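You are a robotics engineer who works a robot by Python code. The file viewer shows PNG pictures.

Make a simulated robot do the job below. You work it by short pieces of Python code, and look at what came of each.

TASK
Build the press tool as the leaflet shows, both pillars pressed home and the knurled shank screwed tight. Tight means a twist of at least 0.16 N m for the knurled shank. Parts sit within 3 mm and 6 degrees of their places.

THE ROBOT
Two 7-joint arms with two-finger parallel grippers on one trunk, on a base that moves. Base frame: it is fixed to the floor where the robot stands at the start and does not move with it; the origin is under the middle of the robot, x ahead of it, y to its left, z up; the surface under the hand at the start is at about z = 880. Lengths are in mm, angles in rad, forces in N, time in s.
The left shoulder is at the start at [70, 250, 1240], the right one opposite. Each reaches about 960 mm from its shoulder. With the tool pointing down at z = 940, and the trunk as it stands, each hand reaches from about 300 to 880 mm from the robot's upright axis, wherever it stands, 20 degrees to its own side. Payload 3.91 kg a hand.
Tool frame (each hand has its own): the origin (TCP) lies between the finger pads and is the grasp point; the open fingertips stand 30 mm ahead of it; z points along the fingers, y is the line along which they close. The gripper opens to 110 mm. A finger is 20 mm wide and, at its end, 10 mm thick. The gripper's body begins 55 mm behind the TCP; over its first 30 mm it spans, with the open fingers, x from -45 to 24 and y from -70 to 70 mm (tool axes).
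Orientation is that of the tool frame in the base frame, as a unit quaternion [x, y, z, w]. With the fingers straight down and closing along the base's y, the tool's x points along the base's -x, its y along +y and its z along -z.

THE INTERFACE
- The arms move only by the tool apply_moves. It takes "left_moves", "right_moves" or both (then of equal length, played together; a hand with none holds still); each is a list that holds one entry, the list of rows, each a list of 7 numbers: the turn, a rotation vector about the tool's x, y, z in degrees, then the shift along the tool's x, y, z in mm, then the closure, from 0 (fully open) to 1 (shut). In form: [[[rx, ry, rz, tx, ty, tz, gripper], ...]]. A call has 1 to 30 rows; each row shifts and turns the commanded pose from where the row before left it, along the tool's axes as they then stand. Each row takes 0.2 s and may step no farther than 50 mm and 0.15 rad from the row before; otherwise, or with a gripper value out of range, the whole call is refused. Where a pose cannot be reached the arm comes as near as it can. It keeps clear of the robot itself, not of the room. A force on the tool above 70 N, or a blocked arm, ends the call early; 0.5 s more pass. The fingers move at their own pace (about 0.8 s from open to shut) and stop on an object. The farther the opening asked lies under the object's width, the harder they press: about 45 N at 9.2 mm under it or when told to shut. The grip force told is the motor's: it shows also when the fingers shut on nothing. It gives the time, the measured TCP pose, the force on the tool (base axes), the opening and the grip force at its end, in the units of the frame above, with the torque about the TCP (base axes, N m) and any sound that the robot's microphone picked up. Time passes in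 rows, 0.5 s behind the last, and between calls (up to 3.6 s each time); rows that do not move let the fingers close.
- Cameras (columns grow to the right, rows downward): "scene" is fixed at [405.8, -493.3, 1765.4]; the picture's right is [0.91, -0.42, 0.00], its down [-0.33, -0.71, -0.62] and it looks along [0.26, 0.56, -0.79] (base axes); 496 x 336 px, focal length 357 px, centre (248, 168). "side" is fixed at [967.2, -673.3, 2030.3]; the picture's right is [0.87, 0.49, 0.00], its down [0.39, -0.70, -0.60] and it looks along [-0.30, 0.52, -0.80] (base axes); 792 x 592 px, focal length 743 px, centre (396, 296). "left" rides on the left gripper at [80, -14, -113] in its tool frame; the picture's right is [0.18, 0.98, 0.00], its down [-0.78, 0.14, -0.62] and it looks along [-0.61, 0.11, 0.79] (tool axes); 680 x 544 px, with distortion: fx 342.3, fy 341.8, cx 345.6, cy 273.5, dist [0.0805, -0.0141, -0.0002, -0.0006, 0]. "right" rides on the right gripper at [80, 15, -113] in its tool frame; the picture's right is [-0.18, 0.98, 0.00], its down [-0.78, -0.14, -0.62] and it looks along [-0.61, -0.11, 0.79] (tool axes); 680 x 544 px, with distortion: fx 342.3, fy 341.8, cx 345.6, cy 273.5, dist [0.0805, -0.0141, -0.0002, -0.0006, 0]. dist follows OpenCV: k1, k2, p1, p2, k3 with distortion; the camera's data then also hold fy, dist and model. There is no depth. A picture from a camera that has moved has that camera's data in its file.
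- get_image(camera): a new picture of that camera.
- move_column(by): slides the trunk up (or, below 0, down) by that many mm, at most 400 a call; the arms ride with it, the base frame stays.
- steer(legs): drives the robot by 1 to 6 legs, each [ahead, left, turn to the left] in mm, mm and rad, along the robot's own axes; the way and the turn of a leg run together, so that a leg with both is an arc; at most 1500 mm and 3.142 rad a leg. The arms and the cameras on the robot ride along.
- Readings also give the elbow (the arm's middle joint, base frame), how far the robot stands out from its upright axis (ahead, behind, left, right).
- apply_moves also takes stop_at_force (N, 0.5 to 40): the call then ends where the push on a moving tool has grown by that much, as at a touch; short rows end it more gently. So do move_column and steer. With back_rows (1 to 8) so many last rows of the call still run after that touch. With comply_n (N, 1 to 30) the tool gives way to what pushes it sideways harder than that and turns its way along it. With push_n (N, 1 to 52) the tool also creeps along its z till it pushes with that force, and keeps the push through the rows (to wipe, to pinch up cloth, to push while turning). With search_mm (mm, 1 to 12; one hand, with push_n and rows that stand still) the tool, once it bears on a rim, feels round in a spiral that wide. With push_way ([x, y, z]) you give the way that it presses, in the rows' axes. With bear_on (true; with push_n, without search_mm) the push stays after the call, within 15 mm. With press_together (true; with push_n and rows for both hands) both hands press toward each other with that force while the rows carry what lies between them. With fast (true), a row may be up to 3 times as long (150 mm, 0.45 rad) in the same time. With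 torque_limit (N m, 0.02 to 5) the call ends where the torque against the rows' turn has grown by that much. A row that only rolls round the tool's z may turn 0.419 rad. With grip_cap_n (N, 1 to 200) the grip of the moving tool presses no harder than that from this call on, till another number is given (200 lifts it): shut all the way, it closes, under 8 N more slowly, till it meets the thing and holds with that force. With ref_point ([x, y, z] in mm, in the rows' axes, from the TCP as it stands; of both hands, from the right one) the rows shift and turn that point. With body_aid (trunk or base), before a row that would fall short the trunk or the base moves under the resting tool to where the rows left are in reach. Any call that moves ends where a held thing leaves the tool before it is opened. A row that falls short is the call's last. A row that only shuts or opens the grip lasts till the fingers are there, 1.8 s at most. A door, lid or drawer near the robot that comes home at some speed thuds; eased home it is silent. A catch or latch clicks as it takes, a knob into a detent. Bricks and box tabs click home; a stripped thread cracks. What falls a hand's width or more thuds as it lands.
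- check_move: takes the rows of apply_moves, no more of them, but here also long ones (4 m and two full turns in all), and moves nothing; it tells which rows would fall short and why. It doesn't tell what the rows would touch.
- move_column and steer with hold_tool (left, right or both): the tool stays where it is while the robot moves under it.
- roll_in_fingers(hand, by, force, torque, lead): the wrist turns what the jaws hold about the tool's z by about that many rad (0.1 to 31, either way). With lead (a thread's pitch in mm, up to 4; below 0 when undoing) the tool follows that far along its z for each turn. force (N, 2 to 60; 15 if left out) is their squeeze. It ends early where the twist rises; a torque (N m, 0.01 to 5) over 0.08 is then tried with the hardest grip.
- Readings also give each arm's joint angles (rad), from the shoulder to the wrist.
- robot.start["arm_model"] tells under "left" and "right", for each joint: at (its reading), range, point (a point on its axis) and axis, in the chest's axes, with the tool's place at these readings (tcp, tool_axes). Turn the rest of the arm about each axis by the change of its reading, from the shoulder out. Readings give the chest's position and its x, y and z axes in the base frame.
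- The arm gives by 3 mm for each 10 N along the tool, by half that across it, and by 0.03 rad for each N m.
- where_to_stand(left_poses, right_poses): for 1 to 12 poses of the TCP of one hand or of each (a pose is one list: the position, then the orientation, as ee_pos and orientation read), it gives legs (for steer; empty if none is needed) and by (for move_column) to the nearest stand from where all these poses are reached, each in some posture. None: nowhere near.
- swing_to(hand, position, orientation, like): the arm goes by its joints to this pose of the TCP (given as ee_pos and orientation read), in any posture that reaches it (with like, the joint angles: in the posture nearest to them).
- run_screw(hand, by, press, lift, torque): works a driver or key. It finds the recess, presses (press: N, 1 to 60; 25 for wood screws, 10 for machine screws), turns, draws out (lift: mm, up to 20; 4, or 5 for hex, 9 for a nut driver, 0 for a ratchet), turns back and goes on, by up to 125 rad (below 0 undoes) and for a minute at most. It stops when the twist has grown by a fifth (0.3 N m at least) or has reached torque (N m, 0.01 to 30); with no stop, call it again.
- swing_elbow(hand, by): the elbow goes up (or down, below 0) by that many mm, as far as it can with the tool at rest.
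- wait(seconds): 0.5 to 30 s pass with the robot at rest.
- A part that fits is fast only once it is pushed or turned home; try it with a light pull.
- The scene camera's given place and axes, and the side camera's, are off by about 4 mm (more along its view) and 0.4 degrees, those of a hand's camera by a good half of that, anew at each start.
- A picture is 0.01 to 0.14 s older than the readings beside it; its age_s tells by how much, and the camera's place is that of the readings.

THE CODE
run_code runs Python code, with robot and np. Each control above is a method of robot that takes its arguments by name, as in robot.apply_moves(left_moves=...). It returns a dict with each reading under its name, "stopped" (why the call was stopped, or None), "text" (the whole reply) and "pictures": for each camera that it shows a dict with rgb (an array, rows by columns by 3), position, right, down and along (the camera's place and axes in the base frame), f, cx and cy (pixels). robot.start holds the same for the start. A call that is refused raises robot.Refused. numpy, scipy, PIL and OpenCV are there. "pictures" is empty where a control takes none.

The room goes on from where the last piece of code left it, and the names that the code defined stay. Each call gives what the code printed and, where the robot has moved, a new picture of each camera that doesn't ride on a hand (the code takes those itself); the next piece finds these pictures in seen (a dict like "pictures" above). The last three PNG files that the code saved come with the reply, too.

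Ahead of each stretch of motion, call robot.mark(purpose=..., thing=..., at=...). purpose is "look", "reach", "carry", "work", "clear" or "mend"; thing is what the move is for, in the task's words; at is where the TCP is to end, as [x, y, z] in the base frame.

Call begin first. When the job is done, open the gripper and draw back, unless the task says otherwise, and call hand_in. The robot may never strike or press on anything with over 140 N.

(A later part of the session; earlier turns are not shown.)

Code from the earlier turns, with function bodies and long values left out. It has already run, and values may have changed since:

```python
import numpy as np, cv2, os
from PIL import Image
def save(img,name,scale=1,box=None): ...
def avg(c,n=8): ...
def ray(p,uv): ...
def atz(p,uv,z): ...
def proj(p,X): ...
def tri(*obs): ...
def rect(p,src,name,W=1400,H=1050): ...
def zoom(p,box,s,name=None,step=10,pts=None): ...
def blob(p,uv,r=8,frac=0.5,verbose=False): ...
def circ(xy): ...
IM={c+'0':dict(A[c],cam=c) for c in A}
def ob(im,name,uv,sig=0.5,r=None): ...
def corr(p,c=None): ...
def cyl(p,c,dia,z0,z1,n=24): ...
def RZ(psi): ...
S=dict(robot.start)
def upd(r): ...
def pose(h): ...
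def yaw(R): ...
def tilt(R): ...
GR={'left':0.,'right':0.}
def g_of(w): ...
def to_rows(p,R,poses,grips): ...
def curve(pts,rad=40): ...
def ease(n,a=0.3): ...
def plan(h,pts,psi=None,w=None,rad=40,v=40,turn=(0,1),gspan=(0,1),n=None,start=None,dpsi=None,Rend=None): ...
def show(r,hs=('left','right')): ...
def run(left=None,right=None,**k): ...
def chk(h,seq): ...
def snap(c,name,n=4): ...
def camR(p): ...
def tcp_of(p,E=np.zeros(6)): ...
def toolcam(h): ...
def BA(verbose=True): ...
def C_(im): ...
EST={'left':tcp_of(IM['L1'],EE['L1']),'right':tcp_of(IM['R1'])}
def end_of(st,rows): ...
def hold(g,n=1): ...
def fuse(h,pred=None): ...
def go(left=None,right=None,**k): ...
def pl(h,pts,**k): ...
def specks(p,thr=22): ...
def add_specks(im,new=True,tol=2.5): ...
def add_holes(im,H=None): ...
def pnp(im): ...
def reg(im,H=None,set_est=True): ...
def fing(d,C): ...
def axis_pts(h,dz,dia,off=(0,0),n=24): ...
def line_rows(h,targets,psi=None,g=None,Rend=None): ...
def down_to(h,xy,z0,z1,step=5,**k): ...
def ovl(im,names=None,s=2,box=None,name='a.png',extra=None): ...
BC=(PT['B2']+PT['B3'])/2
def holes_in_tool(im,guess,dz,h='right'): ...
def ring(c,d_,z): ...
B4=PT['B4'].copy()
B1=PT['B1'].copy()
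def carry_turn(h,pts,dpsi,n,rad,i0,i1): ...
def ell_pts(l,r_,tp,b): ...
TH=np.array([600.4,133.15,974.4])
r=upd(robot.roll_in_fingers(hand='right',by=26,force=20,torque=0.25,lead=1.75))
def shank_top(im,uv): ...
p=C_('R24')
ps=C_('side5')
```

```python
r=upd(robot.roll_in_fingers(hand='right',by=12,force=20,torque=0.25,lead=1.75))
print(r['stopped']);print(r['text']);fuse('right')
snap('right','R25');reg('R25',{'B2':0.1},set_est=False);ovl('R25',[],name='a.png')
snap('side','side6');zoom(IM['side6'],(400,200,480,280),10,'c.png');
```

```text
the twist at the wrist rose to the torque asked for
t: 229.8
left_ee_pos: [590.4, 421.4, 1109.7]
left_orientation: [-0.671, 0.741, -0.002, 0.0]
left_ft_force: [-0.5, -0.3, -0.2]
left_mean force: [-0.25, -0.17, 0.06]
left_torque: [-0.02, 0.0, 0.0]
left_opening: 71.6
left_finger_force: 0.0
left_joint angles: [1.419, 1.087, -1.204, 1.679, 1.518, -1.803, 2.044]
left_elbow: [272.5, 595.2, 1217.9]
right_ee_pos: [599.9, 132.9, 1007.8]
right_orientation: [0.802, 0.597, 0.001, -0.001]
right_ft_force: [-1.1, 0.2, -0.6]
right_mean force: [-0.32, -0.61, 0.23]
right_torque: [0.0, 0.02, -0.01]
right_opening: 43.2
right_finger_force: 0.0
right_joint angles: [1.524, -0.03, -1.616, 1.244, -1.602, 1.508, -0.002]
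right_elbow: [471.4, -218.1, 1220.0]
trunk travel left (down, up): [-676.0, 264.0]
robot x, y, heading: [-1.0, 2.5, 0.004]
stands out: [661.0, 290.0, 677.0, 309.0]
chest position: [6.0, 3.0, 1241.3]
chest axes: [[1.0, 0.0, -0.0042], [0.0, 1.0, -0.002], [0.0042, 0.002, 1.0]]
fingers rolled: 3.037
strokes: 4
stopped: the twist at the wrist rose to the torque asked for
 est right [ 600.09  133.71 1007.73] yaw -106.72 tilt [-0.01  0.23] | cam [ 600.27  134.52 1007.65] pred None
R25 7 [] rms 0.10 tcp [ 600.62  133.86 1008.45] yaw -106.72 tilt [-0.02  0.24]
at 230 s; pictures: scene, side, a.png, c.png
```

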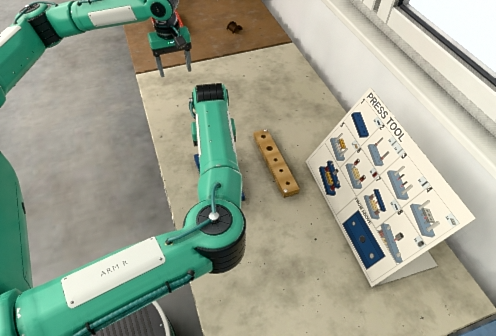

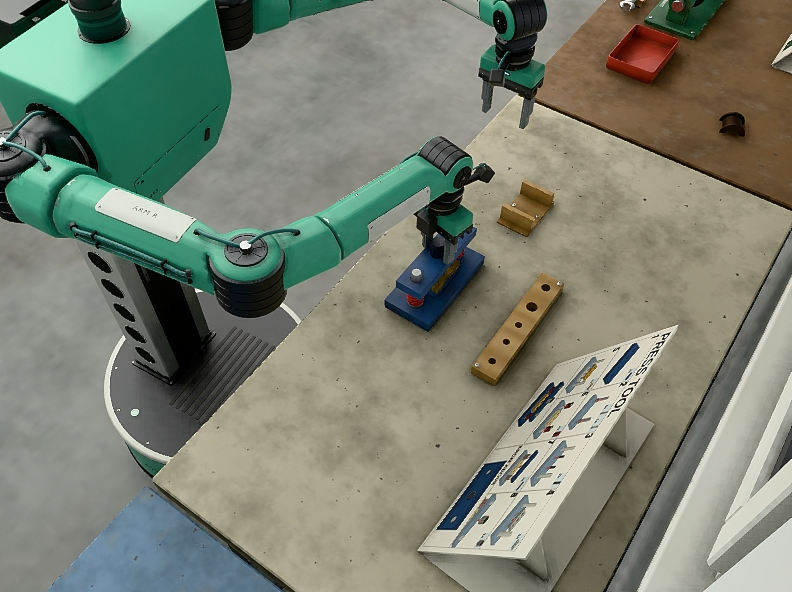

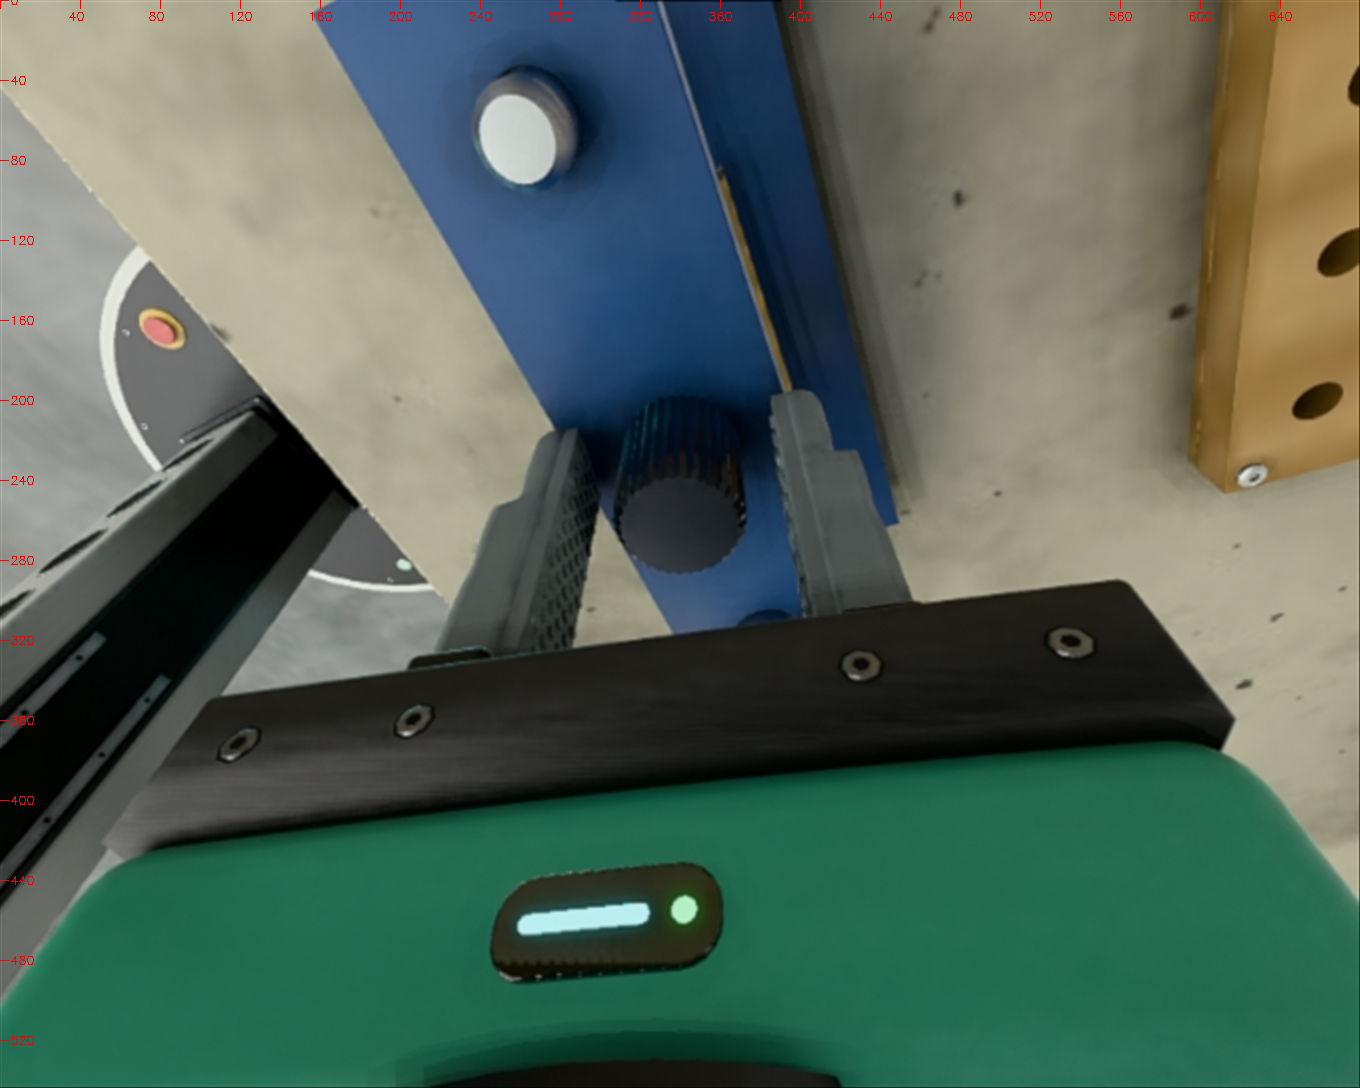

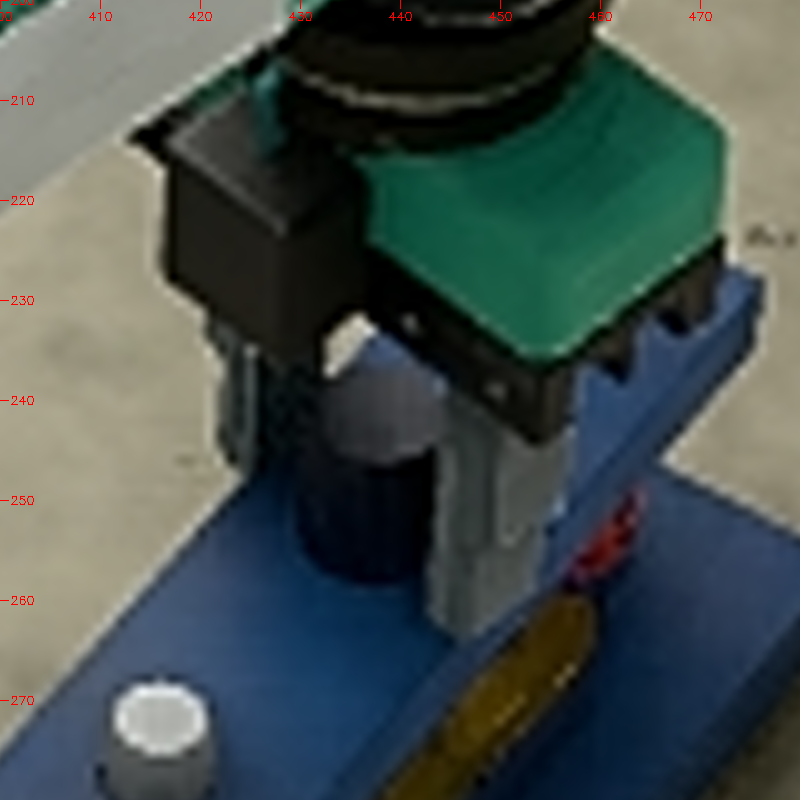

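```python
print('shank top',tri((C_('R25'),(340.2,262.3)),(C_('side6'),(438.0,241.4))))
GR['right']=g_of(S['right_opening'])
t=EST['right'][0]
robot.mark(purpose='clear',thing='knurled shank',at=[500,-170,1130])
rows=pl('right',[(t[0],t[1],1095),(500,-170,1130)],w=80,rad=42,v=40,gspan=(.1,.8))
c=robot.check_move(right_moves=[rows])['text'];print(len(rows),c)
if c.startswith('every'): r=go(right=rows)
snap('side','side7',8);snap('scene','scene7',8)
ps=C_('side7');pc=C_('scene7')
u_=np.array([np.cos(np.radians(-5.54)),np.sin(np.radians(-5.54)),0]);v_=np.array([-u_[1],u_[0],0])
def box(L,W,z): return [np.r_[BC[:2],z]+a_*L/2*v_+b_*W/2*u_ for a_ in(-1,1) for b_ in(-1,1)]
M=np.array(box(200,100,903.5)+box(192,54,974.4)+box(192,54,954.4)[1::2]+box(84,54,931.3)[1::2]+box(84,54,903.5)[1::2]+[np.r_[B1[:2],991.3],np.r_[B4[:2],991.3],np.r_[BC[:2],1006.6]])
zoom(IM['side7'],(375,200,495,340),8,'a.png',pts=proj(ps,M));zoom(IM['scene7'],(180,120,260,220),10,'b.png',pts=proj(pc,M))
df=np.abs(IM['side7']['rgb']-IM['side0']['rgb']).mean(2);save(np.clip(df*4,0,255),'c.png')
```

```text
shank top (array([ 600.45,  133.  , 1008.2 ]), [array([-0.08,  0.05]), array([0.02, 0.01])])
13 every row is in reach
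right [ 499.4 -170.4 1130.1] yaw -106.58 tilt [0. 0.] F [-0.2, 0.3, -0.5] T [0.02, 0.04, -0.02] open 80.6 0.0 q [1.689, 0.778, -1.477, 2.035, -1.419, 1.689, -0.012]
t 233.0 stopped None ["right joints allow a turn about the tool's z of: [2.967, -2.967]"]
 est right [ 499.3  -170.11 1130.55] yaw -106.63 tilt [0.   0.01] | cam [ 498.5  -169.92 1131.55] pred [ 500. -170. 1130.]
at 233 s; pictures: scene, side, a.png, b.png, c.png
```

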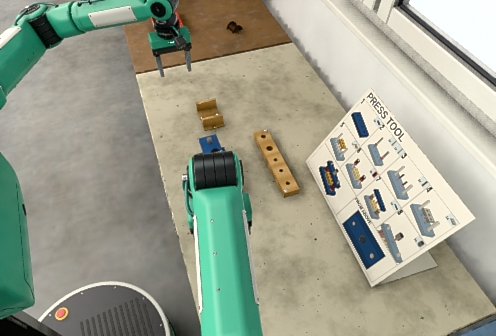

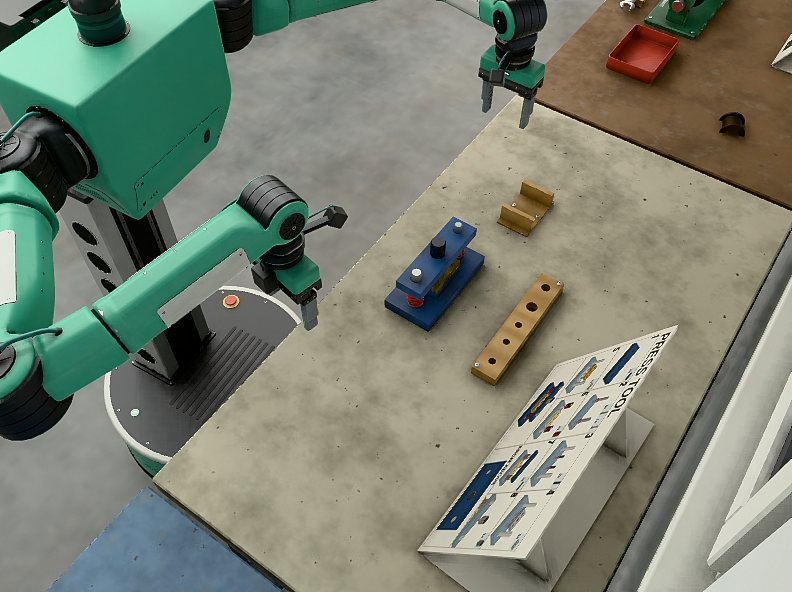

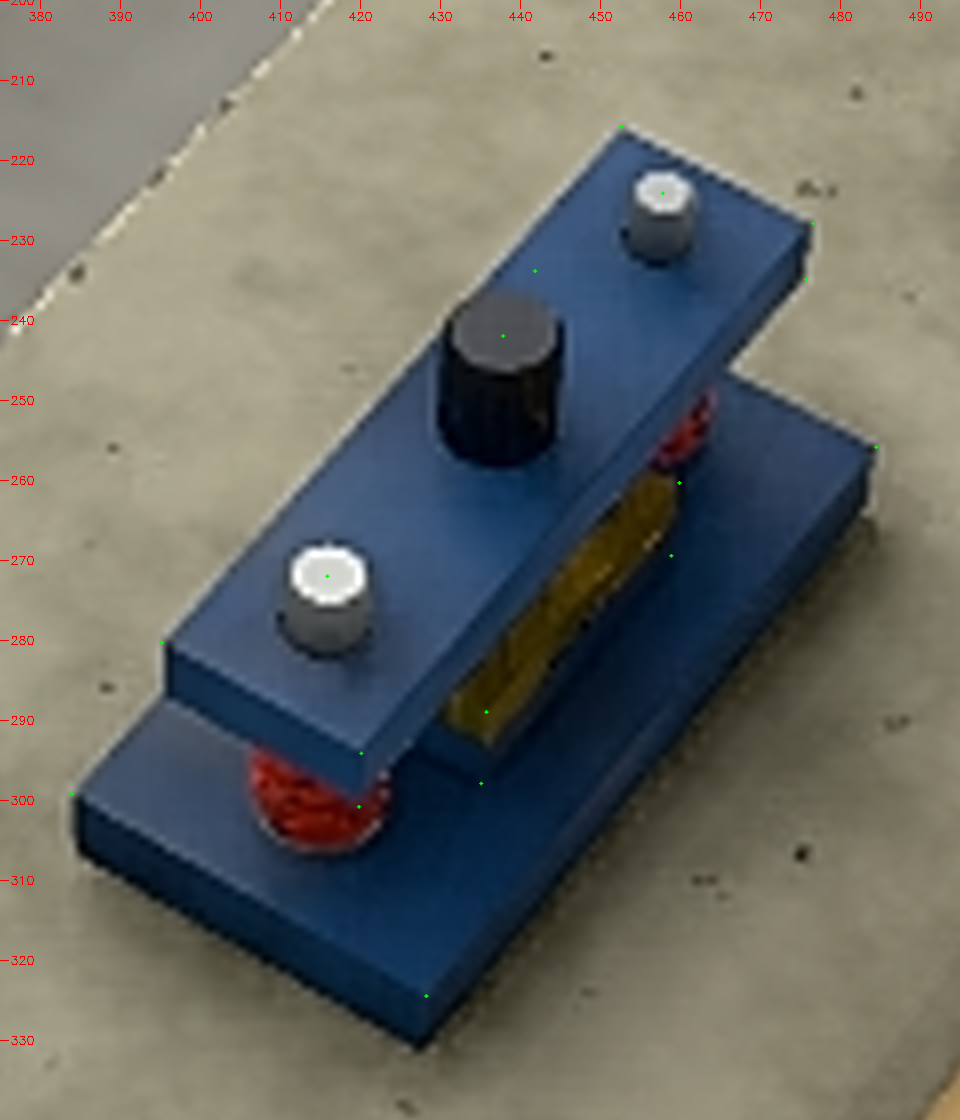

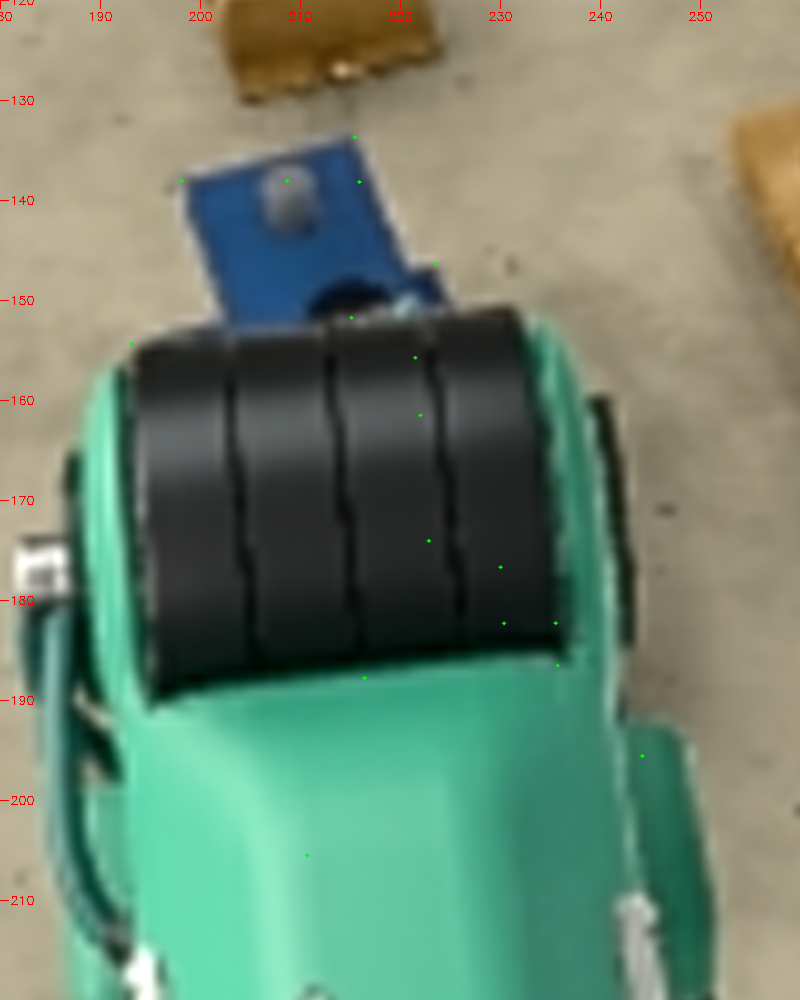

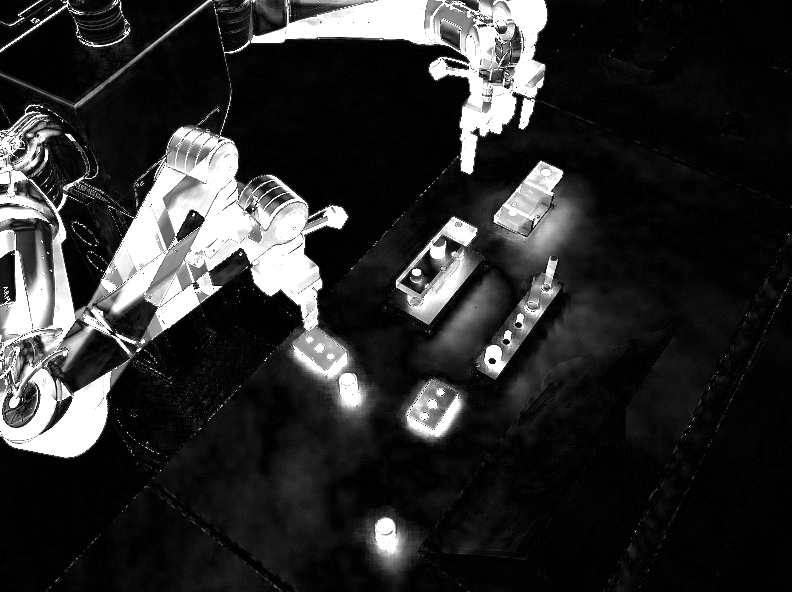

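```python
p=C_('R25');c0=np.array([600.45,133.0])
img=dict(IM['R25']);img['rgb']=np.clip(255*(IM['R25']['rgb']/255)**0.55,0,255)
zoom(img,(295,180,385,295),9,'a.png',pts=np.vstack([cyl(p,c0,27.2,974.4,974.4),cyl(p,c0,24.5,1008.2,1008.2)]))
print('travel by pitch',(np.radians(120)+19.722+3.037)/(2*np.pi)*1.75,'gap at first touch',1016.19-(938.22-903.5)-974.4)
```

```text
travel by pitch 6.922196195533115 gap at first touch 7.07000000000005
at 233 s; pictures: a.png
```

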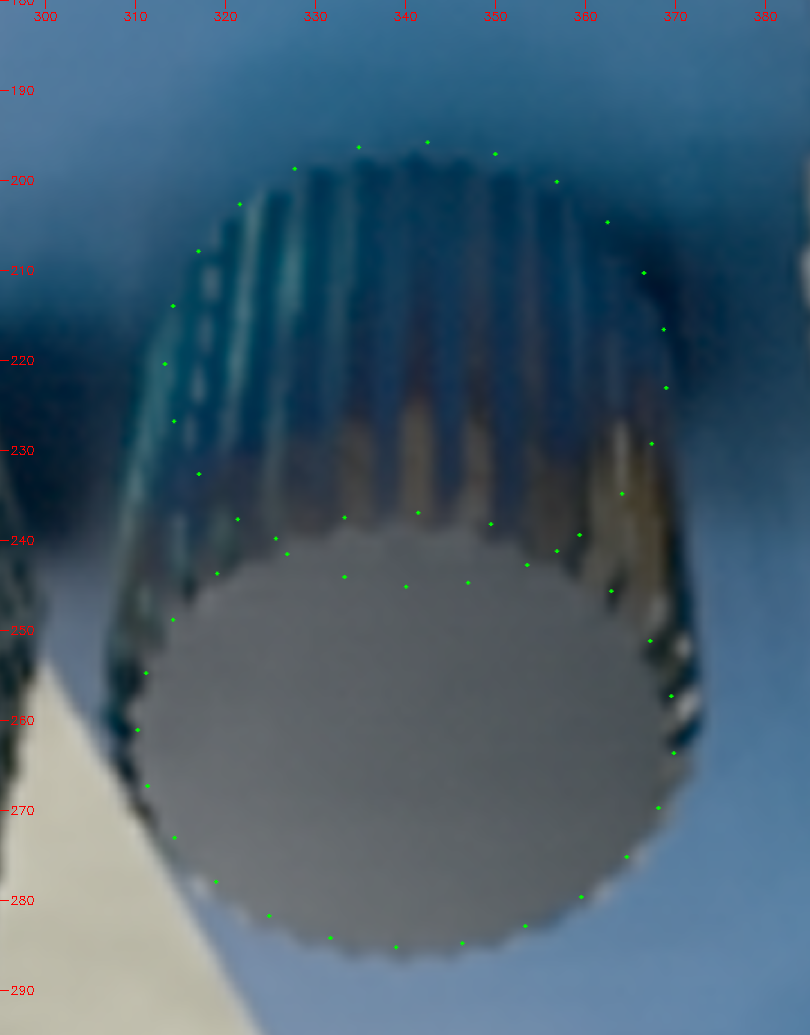

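Request:
hand_in()

```text
Handed in.
```

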